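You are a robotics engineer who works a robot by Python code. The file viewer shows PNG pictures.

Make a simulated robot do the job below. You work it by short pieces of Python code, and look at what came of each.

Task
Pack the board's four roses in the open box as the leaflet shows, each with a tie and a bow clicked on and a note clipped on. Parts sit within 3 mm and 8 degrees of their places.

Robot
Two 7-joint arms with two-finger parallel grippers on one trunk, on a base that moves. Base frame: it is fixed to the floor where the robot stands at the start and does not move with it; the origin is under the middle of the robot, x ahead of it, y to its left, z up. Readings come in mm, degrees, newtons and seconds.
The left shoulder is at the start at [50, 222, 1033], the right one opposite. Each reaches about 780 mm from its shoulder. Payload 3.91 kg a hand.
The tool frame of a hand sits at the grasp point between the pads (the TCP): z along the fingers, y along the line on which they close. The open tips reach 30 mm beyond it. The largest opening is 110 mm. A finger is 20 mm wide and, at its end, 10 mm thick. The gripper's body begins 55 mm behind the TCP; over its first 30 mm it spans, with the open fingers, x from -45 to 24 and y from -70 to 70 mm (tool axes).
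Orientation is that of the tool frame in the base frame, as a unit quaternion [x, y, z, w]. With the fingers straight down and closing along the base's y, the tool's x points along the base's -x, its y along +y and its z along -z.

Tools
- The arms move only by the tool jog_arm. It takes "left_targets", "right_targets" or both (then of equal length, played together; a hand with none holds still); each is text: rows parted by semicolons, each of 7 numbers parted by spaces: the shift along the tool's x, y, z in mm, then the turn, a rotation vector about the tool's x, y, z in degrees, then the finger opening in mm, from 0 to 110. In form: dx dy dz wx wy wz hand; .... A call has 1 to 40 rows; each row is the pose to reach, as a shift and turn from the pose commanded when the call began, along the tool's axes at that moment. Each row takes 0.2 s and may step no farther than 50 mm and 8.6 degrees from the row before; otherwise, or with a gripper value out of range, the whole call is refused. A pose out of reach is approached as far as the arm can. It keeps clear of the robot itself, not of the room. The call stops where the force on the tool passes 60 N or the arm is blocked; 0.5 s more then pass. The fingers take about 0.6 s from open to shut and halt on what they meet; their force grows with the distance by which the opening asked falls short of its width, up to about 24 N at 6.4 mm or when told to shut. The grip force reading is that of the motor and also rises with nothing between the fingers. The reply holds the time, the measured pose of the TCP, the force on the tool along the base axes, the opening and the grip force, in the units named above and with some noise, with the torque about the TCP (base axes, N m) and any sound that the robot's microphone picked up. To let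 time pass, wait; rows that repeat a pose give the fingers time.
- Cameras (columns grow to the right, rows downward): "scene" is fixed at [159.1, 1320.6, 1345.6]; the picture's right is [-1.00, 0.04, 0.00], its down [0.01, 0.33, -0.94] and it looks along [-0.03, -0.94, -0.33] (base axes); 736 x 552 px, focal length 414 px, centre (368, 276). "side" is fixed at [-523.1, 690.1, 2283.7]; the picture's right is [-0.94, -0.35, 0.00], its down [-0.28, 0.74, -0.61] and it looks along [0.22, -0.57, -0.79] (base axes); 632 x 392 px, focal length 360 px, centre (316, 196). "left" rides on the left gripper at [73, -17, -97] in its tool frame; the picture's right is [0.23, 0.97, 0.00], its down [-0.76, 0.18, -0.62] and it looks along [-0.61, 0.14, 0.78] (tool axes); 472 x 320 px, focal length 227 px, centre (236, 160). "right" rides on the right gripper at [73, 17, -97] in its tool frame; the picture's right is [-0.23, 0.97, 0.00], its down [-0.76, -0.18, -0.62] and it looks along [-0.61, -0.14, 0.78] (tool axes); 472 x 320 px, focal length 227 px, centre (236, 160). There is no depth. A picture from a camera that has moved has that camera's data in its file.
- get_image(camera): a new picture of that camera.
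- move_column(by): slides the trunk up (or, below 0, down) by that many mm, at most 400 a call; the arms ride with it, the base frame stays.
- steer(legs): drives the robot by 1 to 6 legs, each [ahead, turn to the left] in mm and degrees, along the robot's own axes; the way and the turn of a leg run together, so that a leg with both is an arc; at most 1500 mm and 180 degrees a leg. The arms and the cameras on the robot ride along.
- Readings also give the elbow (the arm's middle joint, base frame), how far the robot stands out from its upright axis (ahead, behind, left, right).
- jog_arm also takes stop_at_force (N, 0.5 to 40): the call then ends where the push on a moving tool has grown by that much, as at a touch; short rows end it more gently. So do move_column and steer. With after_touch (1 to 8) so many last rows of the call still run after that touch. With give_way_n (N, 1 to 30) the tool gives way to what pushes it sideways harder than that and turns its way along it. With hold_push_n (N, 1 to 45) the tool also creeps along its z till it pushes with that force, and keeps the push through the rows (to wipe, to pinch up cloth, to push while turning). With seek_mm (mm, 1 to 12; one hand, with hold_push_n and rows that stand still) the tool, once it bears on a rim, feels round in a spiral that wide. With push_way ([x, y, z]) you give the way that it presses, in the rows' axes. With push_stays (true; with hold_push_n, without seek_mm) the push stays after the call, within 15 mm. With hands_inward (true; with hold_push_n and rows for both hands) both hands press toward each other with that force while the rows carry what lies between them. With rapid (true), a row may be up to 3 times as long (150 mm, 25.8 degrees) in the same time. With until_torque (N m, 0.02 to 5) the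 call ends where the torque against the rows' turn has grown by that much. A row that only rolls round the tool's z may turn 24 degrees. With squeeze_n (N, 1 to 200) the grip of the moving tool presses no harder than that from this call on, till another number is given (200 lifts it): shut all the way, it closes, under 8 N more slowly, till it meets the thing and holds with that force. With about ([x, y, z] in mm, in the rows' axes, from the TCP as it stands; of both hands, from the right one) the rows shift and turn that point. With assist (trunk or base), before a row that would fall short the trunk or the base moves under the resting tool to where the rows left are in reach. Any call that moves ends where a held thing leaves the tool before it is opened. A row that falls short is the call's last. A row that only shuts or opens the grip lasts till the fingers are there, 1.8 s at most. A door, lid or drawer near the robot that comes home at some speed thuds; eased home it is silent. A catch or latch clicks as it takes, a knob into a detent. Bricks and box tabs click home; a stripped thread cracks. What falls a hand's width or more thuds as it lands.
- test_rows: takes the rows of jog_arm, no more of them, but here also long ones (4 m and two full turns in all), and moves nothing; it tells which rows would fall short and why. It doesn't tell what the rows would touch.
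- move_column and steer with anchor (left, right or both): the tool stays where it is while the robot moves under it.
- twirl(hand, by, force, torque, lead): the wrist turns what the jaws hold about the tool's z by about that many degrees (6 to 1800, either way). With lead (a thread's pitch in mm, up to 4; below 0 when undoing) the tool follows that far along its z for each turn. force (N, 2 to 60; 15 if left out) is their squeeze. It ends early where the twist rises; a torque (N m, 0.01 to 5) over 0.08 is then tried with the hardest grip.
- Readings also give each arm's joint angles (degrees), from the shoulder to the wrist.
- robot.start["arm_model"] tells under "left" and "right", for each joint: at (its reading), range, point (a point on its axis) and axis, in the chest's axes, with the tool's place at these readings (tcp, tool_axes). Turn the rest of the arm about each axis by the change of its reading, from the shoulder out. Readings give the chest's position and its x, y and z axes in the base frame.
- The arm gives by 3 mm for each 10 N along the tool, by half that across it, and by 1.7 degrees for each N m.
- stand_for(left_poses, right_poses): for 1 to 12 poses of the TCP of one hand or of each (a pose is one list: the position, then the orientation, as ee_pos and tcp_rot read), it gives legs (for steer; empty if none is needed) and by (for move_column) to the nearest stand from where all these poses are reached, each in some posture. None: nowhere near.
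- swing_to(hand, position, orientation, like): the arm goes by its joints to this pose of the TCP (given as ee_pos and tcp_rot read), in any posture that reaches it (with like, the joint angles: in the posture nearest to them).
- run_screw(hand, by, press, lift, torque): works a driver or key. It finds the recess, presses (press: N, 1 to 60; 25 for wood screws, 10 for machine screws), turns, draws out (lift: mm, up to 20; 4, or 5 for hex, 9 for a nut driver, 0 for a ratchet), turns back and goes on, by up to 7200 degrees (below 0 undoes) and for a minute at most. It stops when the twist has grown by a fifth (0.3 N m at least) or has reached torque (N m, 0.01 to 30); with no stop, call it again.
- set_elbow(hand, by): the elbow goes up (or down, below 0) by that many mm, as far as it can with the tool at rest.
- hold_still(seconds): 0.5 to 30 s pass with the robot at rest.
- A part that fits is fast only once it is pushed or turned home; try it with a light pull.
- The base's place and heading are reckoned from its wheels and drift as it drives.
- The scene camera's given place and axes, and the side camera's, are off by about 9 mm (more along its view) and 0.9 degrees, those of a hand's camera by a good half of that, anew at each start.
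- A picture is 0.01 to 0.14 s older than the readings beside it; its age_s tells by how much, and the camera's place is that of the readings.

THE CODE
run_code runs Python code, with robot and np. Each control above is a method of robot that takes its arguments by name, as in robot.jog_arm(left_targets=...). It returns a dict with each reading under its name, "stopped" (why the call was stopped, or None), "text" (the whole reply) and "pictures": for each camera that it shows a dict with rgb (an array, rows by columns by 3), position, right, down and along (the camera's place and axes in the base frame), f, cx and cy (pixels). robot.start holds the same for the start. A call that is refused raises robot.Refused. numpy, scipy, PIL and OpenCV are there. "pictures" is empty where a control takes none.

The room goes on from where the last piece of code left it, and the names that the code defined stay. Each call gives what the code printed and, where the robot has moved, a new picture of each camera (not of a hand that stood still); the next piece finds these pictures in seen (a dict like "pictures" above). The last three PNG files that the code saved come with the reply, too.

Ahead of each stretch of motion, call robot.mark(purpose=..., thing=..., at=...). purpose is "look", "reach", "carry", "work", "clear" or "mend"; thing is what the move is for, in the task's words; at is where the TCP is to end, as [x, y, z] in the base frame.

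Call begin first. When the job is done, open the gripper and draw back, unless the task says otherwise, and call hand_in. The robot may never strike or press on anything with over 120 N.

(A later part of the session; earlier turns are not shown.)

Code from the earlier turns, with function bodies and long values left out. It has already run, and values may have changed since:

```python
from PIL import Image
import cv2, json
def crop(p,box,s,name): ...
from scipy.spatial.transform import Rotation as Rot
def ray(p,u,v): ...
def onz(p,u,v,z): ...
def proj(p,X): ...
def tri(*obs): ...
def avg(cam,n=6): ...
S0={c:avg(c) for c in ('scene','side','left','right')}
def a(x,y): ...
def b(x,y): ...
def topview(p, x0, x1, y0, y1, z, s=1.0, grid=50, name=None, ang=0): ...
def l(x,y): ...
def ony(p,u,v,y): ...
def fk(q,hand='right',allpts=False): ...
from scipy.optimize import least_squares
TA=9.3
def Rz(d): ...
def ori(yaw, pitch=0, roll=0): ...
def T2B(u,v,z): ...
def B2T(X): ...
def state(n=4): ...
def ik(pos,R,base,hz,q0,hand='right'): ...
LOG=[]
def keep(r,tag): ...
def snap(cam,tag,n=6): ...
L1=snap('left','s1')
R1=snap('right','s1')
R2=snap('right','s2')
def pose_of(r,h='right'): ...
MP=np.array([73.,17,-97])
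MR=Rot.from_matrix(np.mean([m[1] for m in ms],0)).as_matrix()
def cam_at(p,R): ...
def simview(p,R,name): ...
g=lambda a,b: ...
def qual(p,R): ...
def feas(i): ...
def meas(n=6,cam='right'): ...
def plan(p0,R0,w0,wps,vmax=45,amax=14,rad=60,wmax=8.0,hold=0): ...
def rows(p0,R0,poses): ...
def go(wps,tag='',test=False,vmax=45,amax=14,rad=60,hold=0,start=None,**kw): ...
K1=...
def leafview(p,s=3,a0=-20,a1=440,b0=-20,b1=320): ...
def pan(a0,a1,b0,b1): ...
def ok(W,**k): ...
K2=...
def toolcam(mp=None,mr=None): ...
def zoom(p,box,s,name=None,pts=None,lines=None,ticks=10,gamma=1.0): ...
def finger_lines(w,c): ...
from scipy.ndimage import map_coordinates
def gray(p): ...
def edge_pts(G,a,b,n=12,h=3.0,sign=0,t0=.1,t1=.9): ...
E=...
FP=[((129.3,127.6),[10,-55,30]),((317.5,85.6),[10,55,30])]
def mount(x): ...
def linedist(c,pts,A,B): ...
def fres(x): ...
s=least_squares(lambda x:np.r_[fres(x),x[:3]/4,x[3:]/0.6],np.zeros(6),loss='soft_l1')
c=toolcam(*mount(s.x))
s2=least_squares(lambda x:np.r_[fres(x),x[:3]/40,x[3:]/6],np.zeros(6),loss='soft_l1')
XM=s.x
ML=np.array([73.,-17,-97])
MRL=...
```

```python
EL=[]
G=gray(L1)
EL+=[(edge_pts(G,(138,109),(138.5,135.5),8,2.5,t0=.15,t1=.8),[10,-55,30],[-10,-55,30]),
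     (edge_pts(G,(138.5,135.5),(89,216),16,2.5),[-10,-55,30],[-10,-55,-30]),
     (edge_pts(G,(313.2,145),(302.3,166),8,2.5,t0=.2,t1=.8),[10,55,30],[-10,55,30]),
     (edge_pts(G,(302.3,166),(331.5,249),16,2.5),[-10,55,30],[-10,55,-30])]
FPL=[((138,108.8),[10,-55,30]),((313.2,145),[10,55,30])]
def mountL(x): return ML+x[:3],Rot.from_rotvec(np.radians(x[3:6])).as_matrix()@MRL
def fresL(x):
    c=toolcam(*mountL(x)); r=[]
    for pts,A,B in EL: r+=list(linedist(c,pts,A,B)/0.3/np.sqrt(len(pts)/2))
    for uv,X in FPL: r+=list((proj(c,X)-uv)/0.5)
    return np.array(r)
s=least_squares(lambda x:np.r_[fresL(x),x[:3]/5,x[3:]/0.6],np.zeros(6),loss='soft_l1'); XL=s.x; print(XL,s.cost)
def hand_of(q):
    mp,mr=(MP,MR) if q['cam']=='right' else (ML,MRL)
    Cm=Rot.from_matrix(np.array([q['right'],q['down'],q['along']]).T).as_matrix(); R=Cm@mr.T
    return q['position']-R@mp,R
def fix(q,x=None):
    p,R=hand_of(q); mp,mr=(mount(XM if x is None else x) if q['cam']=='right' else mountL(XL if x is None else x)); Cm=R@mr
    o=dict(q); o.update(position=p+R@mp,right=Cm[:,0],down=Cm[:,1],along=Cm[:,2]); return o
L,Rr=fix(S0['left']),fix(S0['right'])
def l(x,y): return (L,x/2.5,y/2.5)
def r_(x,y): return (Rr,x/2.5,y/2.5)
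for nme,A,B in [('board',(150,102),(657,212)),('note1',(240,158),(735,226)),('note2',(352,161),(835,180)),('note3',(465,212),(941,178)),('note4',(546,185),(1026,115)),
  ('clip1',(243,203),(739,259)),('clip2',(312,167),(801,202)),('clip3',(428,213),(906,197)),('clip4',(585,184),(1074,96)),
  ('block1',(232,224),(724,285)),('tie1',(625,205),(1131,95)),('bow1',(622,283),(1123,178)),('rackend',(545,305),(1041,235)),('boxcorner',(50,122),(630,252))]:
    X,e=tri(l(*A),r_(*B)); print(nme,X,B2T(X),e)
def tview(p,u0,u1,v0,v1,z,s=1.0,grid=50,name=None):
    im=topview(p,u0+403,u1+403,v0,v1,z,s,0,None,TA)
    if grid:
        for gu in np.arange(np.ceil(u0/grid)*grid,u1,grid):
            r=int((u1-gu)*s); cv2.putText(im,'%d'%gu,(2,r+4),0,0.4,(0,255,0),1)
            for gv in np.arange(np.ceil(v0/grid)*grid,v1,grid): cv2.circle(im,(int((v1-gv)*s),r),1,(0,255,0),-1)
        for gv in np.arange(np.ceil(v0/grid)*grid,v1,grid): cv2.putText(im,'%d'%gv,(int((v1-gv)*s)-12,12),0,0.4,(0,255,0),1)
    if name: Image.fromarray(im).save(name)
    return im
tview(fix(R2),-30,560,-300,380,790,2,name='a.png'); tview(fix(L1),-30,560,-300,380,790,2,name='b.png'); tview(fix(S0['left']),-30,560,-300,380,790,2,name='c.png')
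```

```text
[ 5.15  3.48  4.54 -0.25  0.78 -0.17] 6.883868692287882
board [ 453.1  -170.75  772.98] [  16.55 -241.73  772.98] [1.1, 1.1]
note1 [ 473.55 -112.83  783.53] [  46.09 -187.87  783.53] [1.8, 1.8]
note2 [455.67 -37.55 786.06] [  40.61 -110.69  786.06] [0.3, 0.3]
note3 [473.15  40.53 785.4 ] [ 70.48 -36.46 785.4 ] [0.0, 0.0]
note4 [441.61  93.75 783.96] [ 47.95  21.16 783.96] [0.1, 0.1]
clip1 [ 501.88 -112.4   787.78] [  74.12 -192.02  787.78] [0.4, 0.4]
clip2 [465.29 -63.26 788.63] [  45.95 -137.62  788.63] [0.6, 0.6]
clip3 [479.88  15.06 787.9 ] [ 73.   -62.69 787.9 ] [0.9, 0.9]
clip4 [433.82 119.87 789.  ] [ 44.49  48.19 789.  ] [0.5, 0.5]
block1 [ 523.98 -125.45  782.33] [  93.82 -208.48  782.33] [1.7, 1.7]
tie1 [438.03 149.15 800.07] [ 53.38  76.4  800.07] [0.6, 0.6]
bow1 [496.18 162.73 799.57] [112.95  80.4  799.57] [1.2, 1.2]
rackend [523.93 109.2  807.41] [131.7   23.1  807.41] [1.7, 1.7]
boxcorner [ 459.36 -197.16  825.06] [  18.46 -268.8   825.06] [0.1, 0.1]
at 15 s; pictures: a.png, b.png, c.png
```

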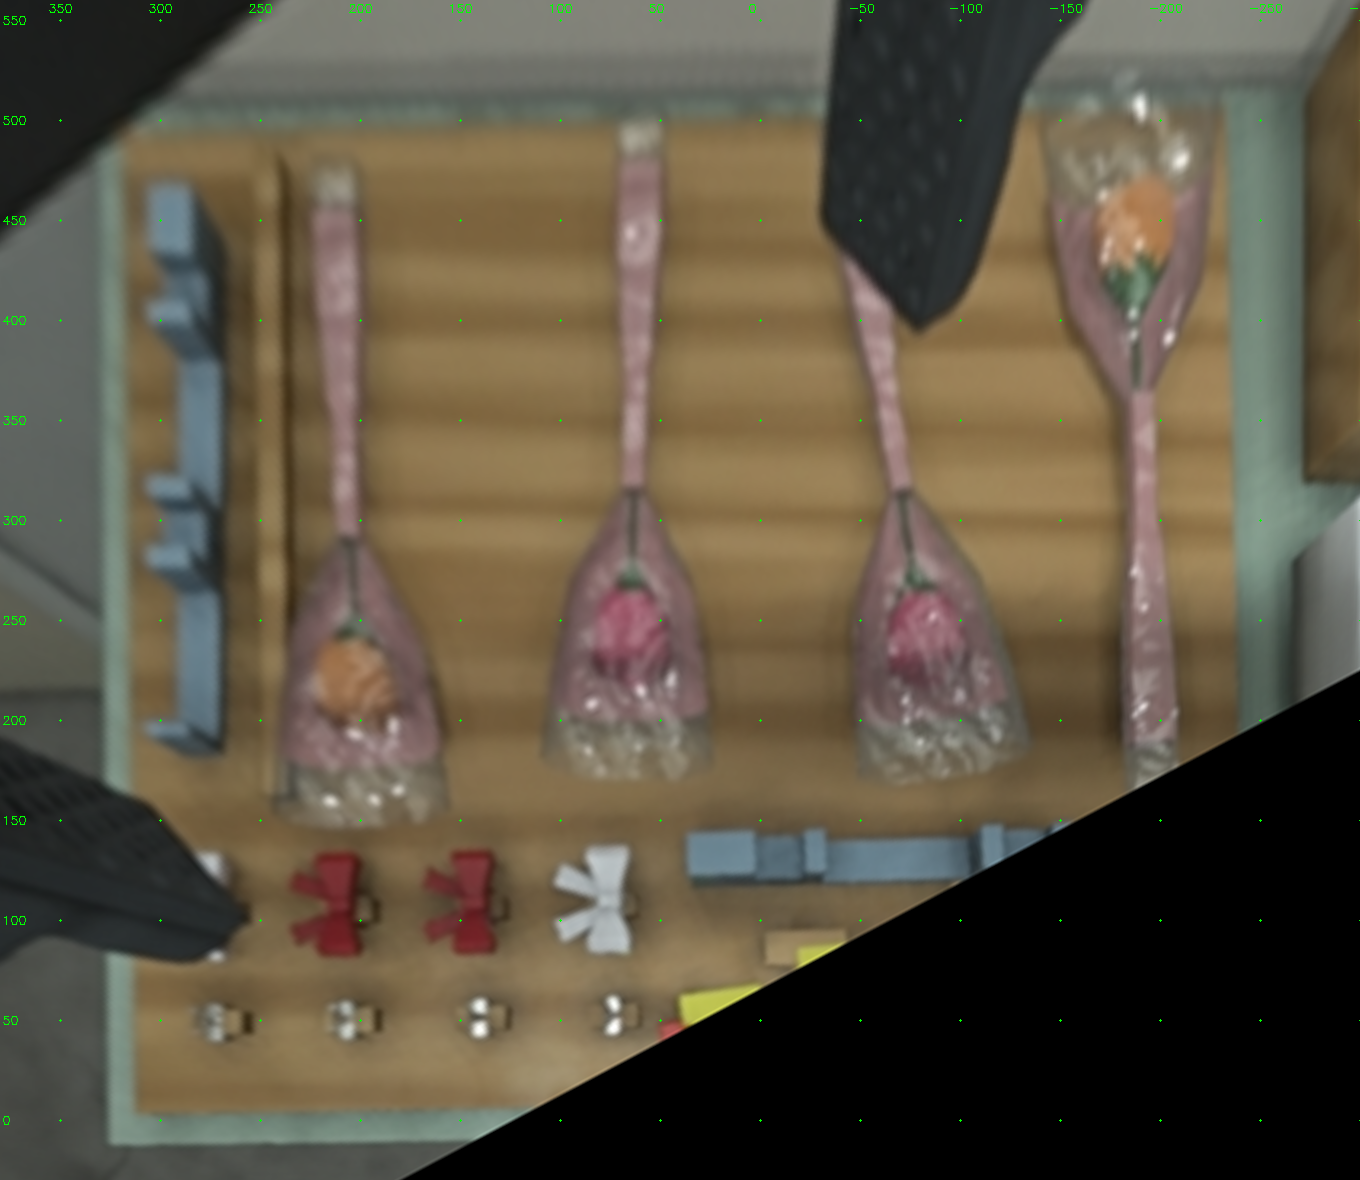

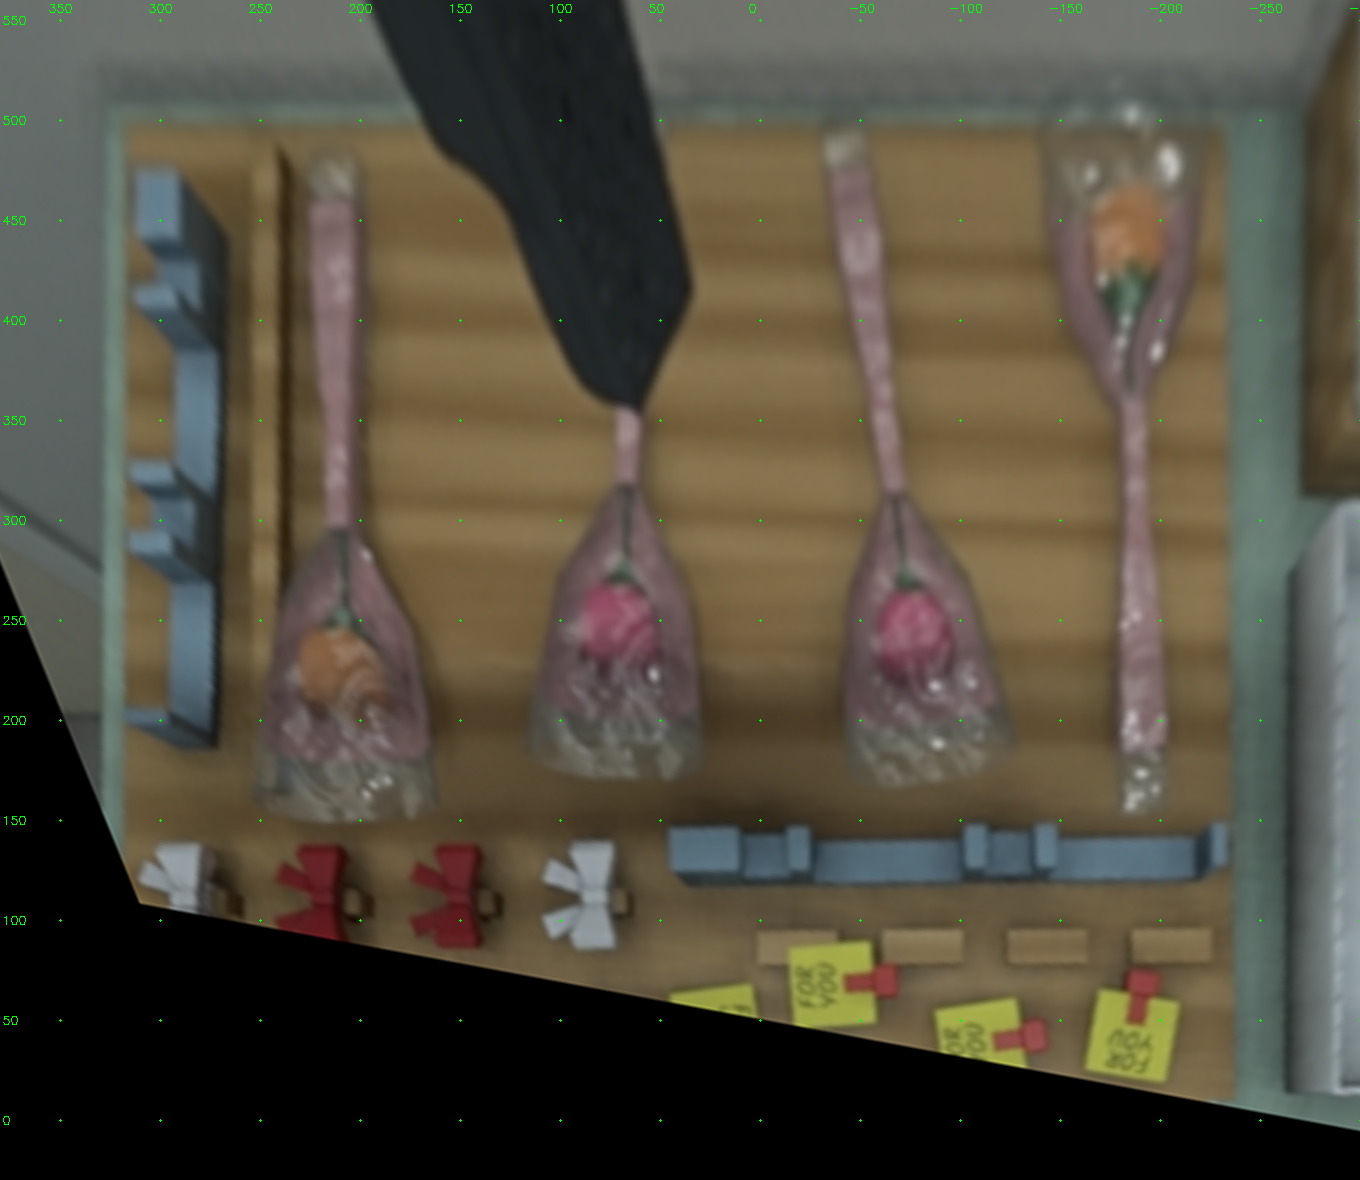

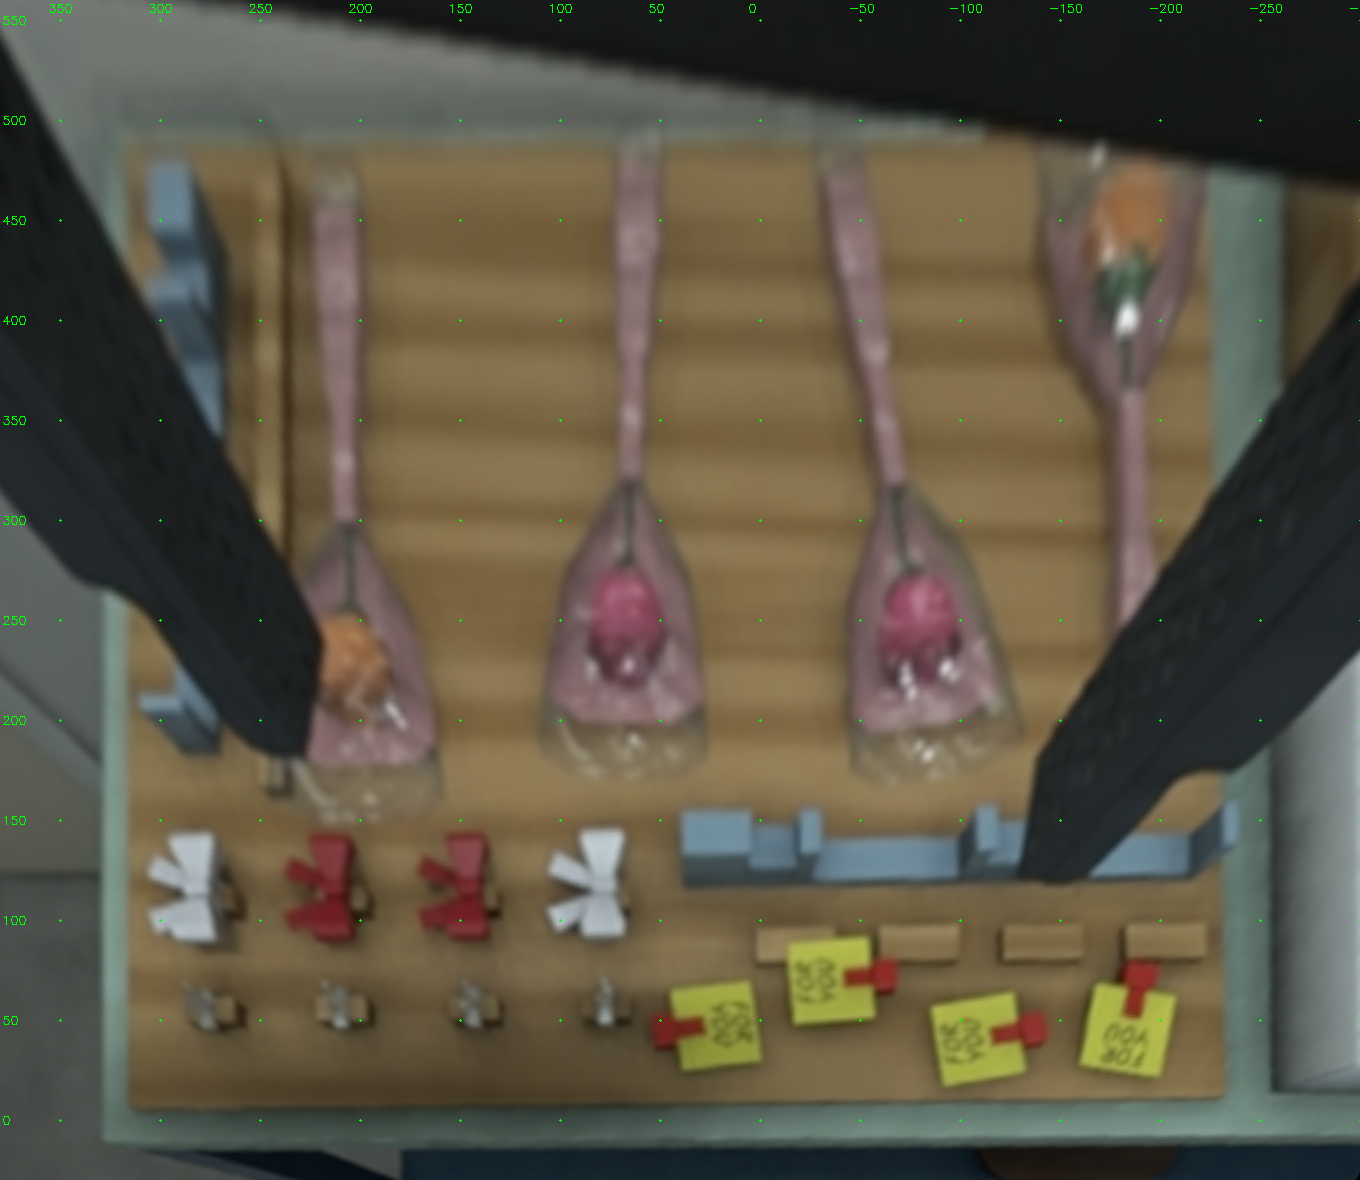

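```python
ims=[tview(fix(q),-20,330,-720,-240,825,1.45) for q in (S0['right'],R1,L1)]+[tview(fix(R1),-20,330,-720,-240,772,1.45)]
Image.fromarray(np.vstack([np.hstack(ims[:2]),np.hstack(ims[2:])])).save('a.png')
ims=[tview(fix(q),100,170,-250,60,z,4.5,10) for q,z in ((L1,809),(S0['left'],809),(R2,809),(R1,809))]
Image.fromarray(np.vstack(ims)).save('b.png')
```

```text
at 15 s; pictures: a.png, b.png
```

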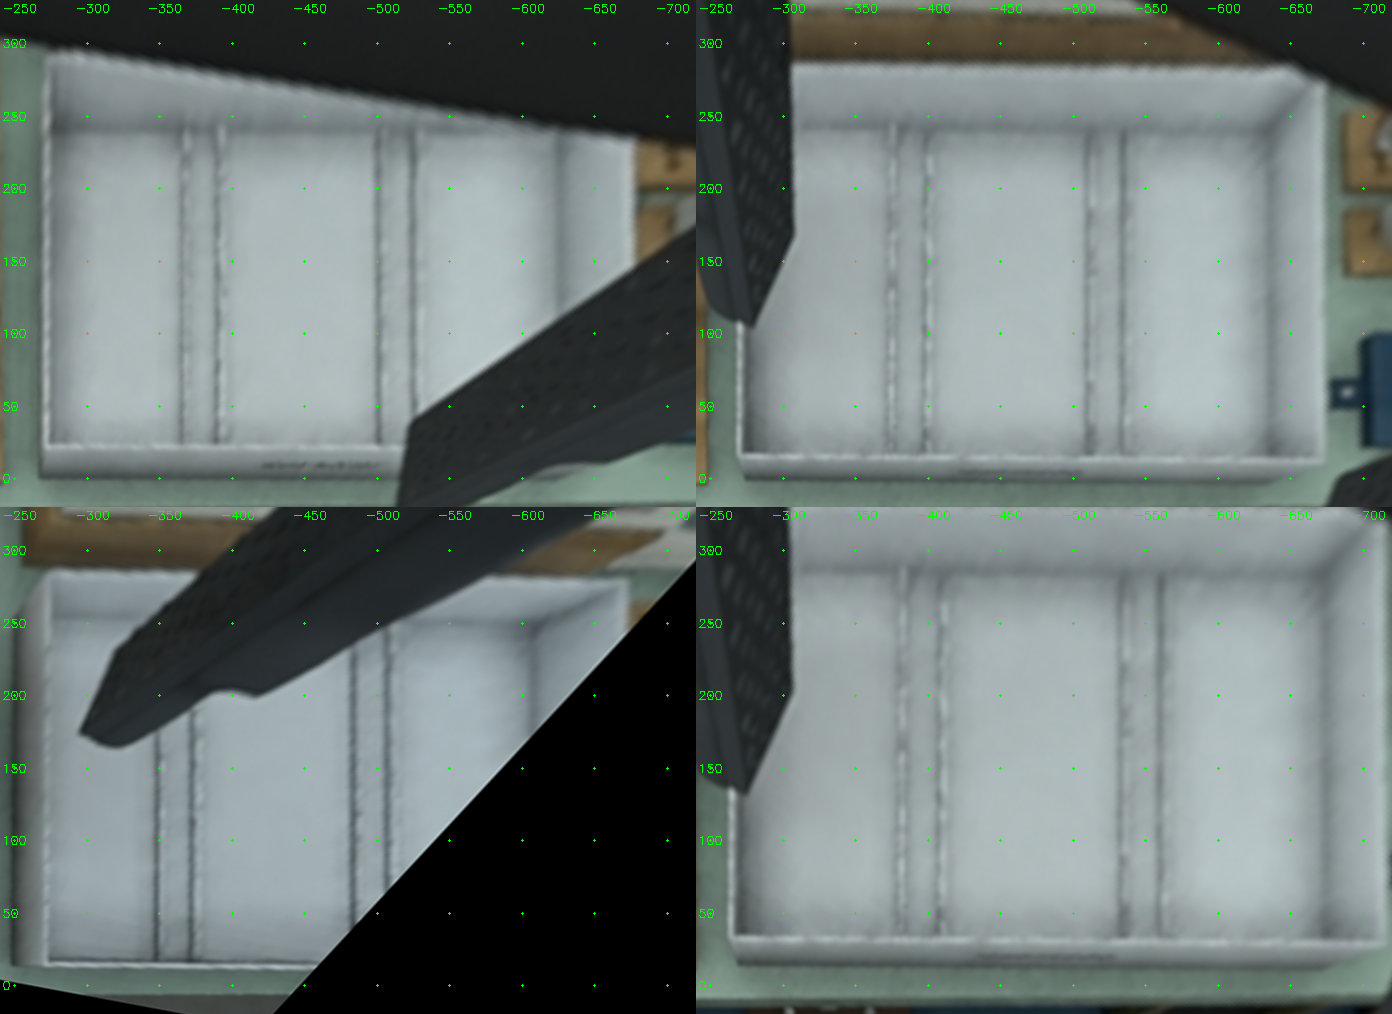

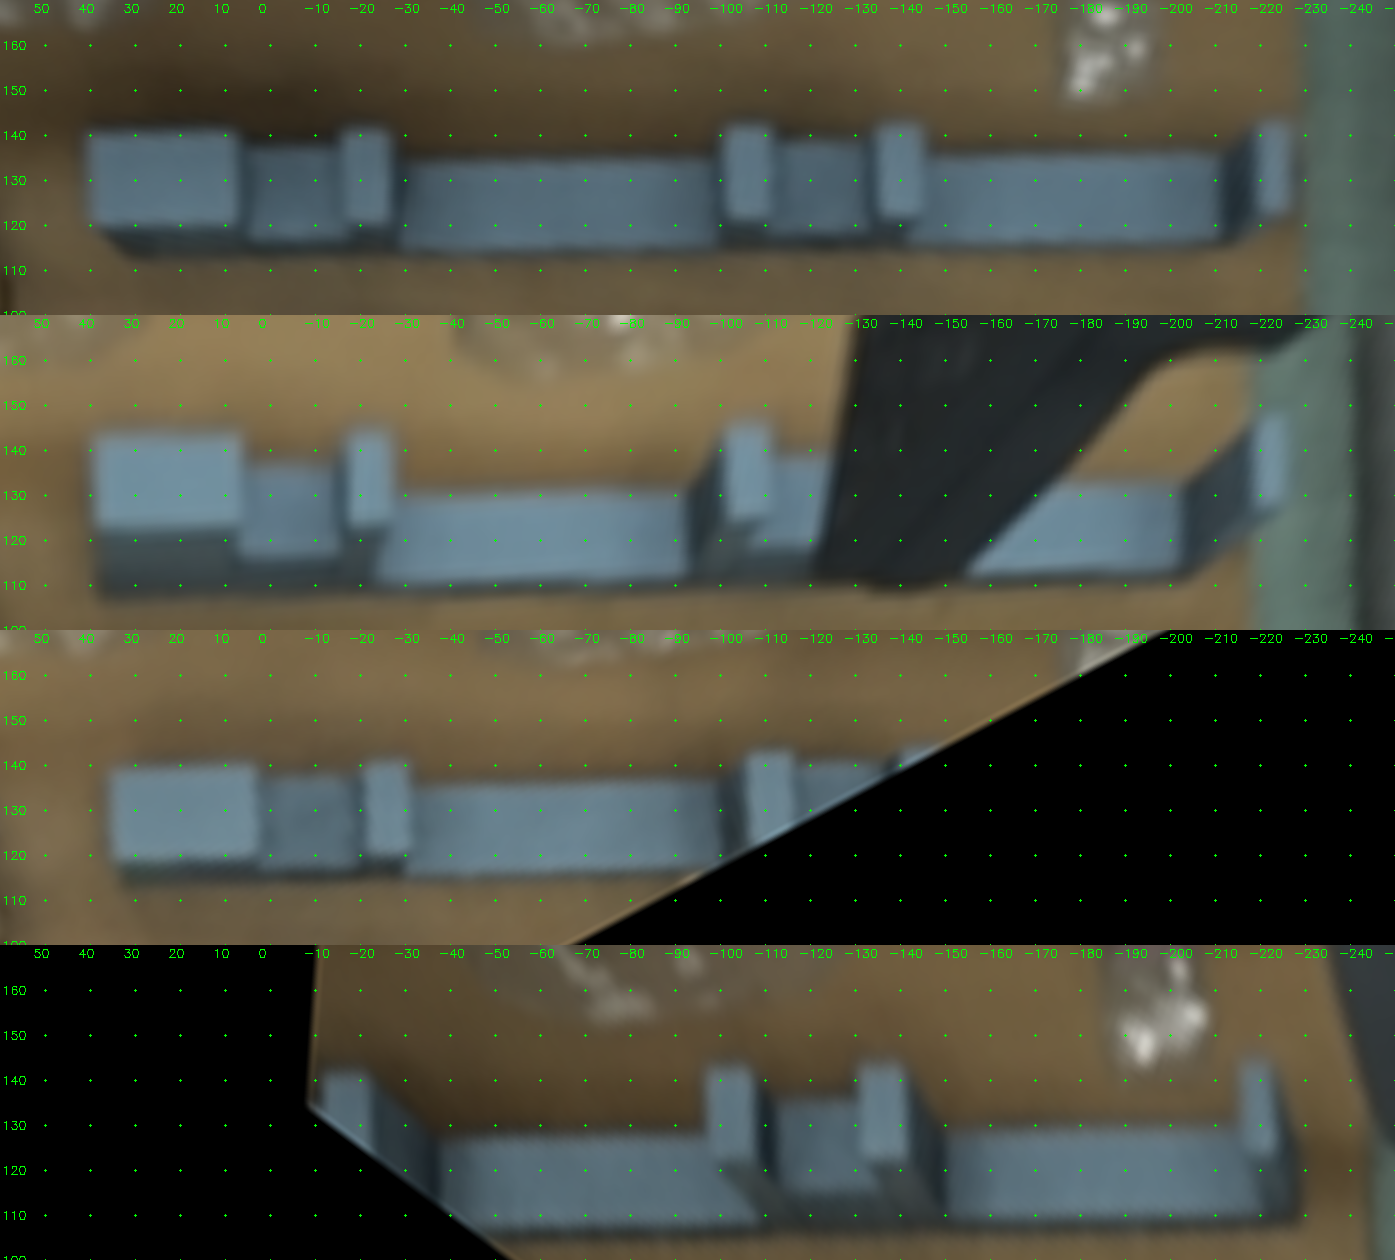

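```python
robot.mark(purpose='reach',thing='first rack',at=list(np.round(T2B(131,-110,815))))
W=[(T2B(165,-285,1000),ori(TA-90,4),110)]
if ok(W):
    r=go(W,'way'); B1=snap('right','box1',12)
    tview(fix(B1),-20,330,-720,-240,825,2.8,name='a.png'); zoom(B1,(0,0,472,240),3,'b.png',ticks=20)
```

```text
way | stopped: None | t 18.1
  R [608.5, -187.5, 998.7] [0.648, 0.761, -0.023, 0.029] F [1.0, 0.3, 0.6] T [0.01, -0.02, 0.03] w 109.9 g 0.0 q [70.5, 123.0, -57.7, 120.3, -76.2, 100.7, -47.9]
   ["right joints allow a turn about the tool's z of: [230.0, -120.0]", 'stops so far: 1']
at 18 s; pictures: scene, right, side, a.png, b.png
```

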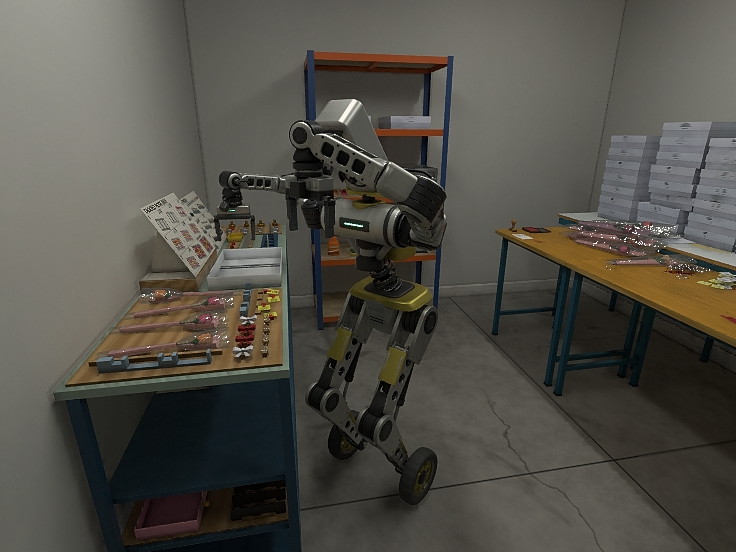

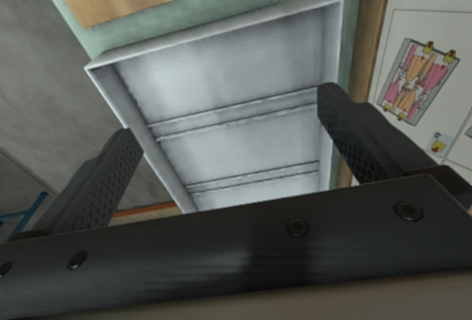

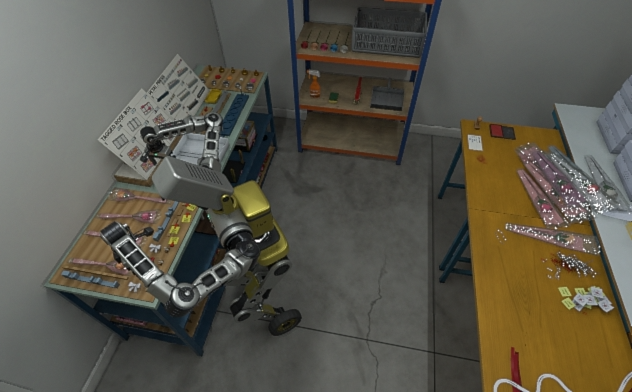

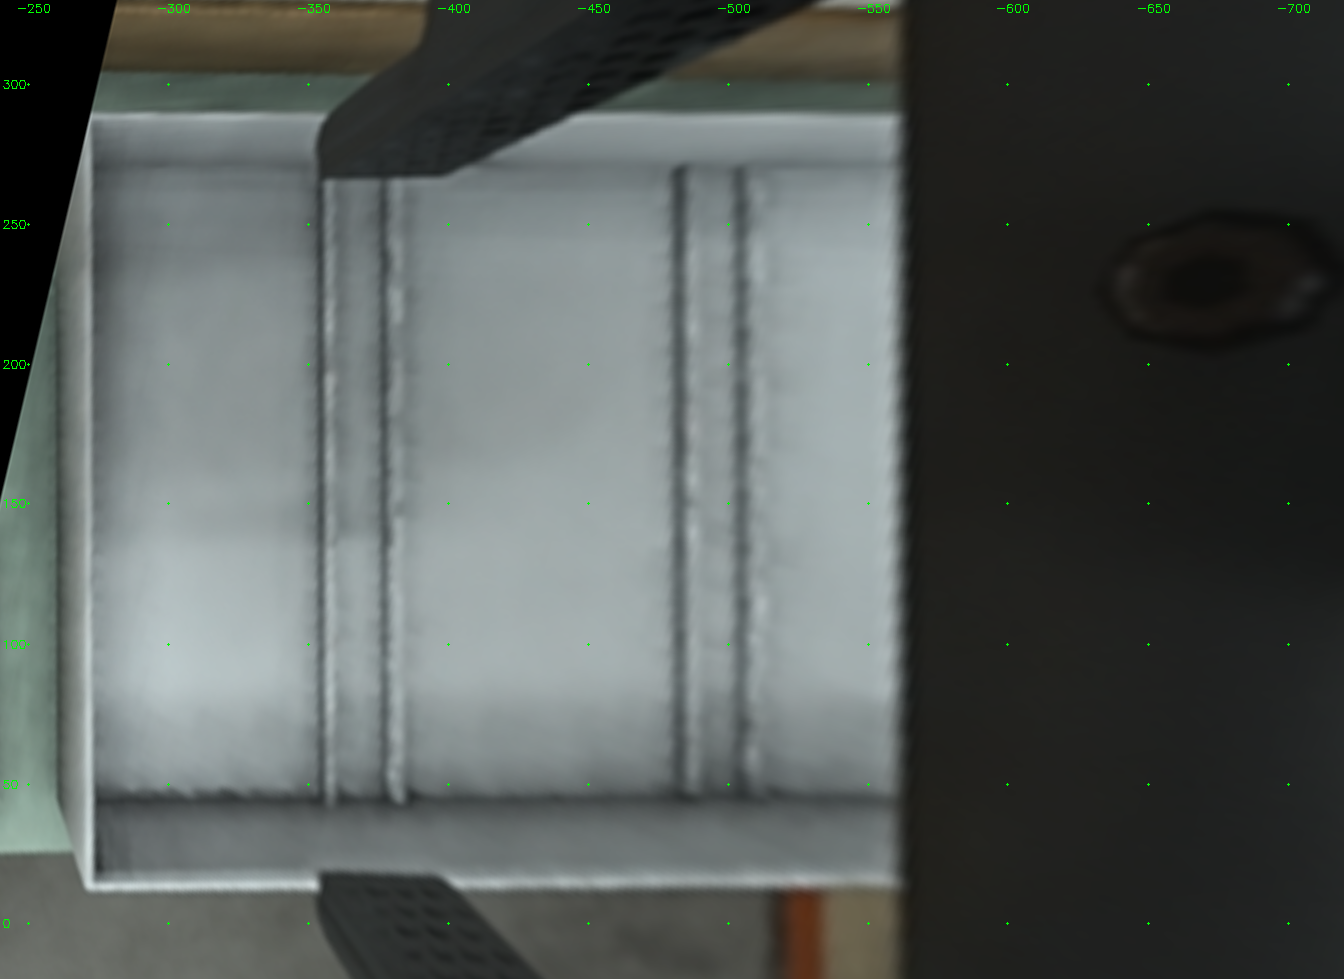

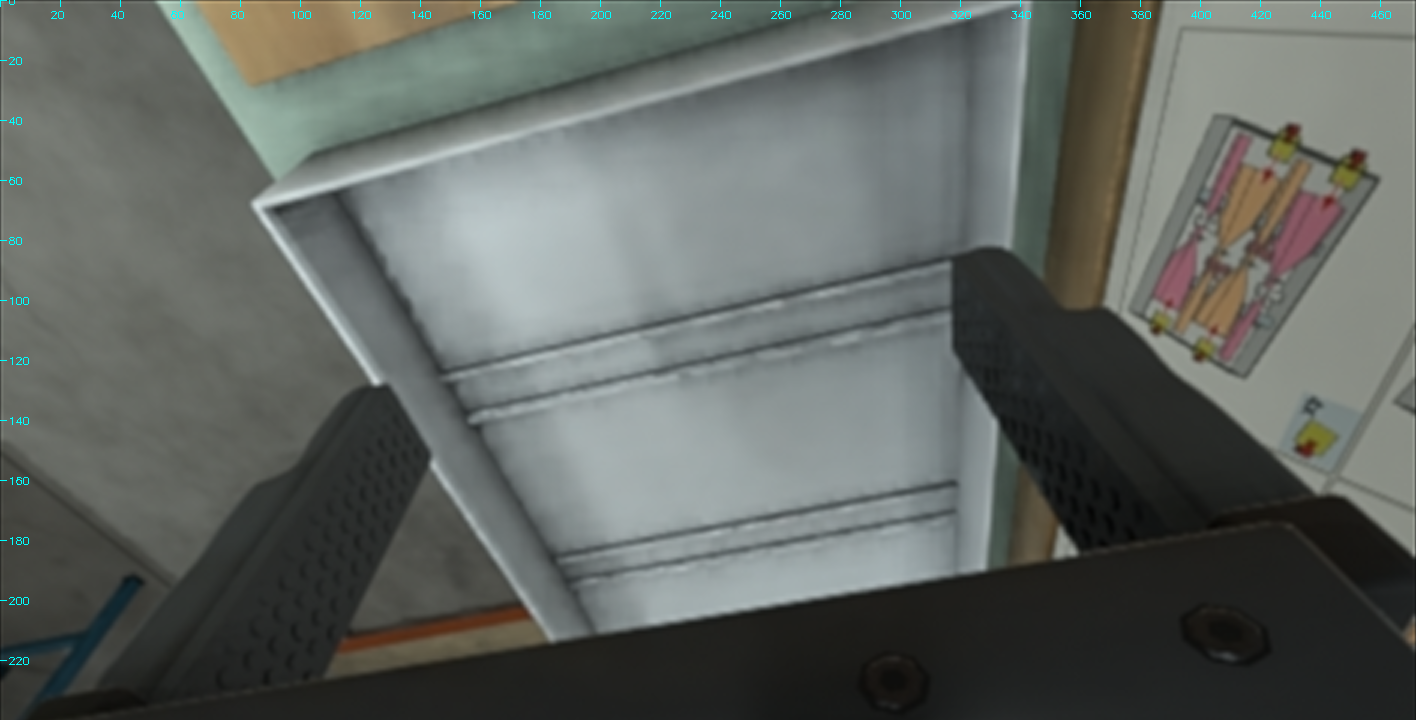

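```python
W=[(T2B(133,-130,960),ori(TA-90.7),75),(T2B(131,-108,900),ori(TA-90.7),60)]
if ok(W):
    r=go(W,'hoverA'); A1=snap('right','rackA1',12)
    tview(fix(A1),20,260,-290,-40,811,5,10,name='a.png'); zoom(A1,(0,0,472,240),3,'b.png',ticks=20,lines=finger_lines(r['right_width'],toolcam(*mount(XM))))
```

```text
hoverA | stopped: None | t 20.5
  R [543.0, -19.7, 899.4] [0.654, 0.757, -0.001, 0.001] F [0.5, 0.0, -0.6] T [0.01, -0.01, 0.03] w 60.1 g 0.1 q [57.0, 95.1, -56.8, 135.6, -87.9, 88.3, -6.7]
   ["right joints allow a turn about the tool's z of: [180.0, -160.0]", 'stops so far: 1']
at 21 s; pictures: scene, right, side, a.png, b.png
```

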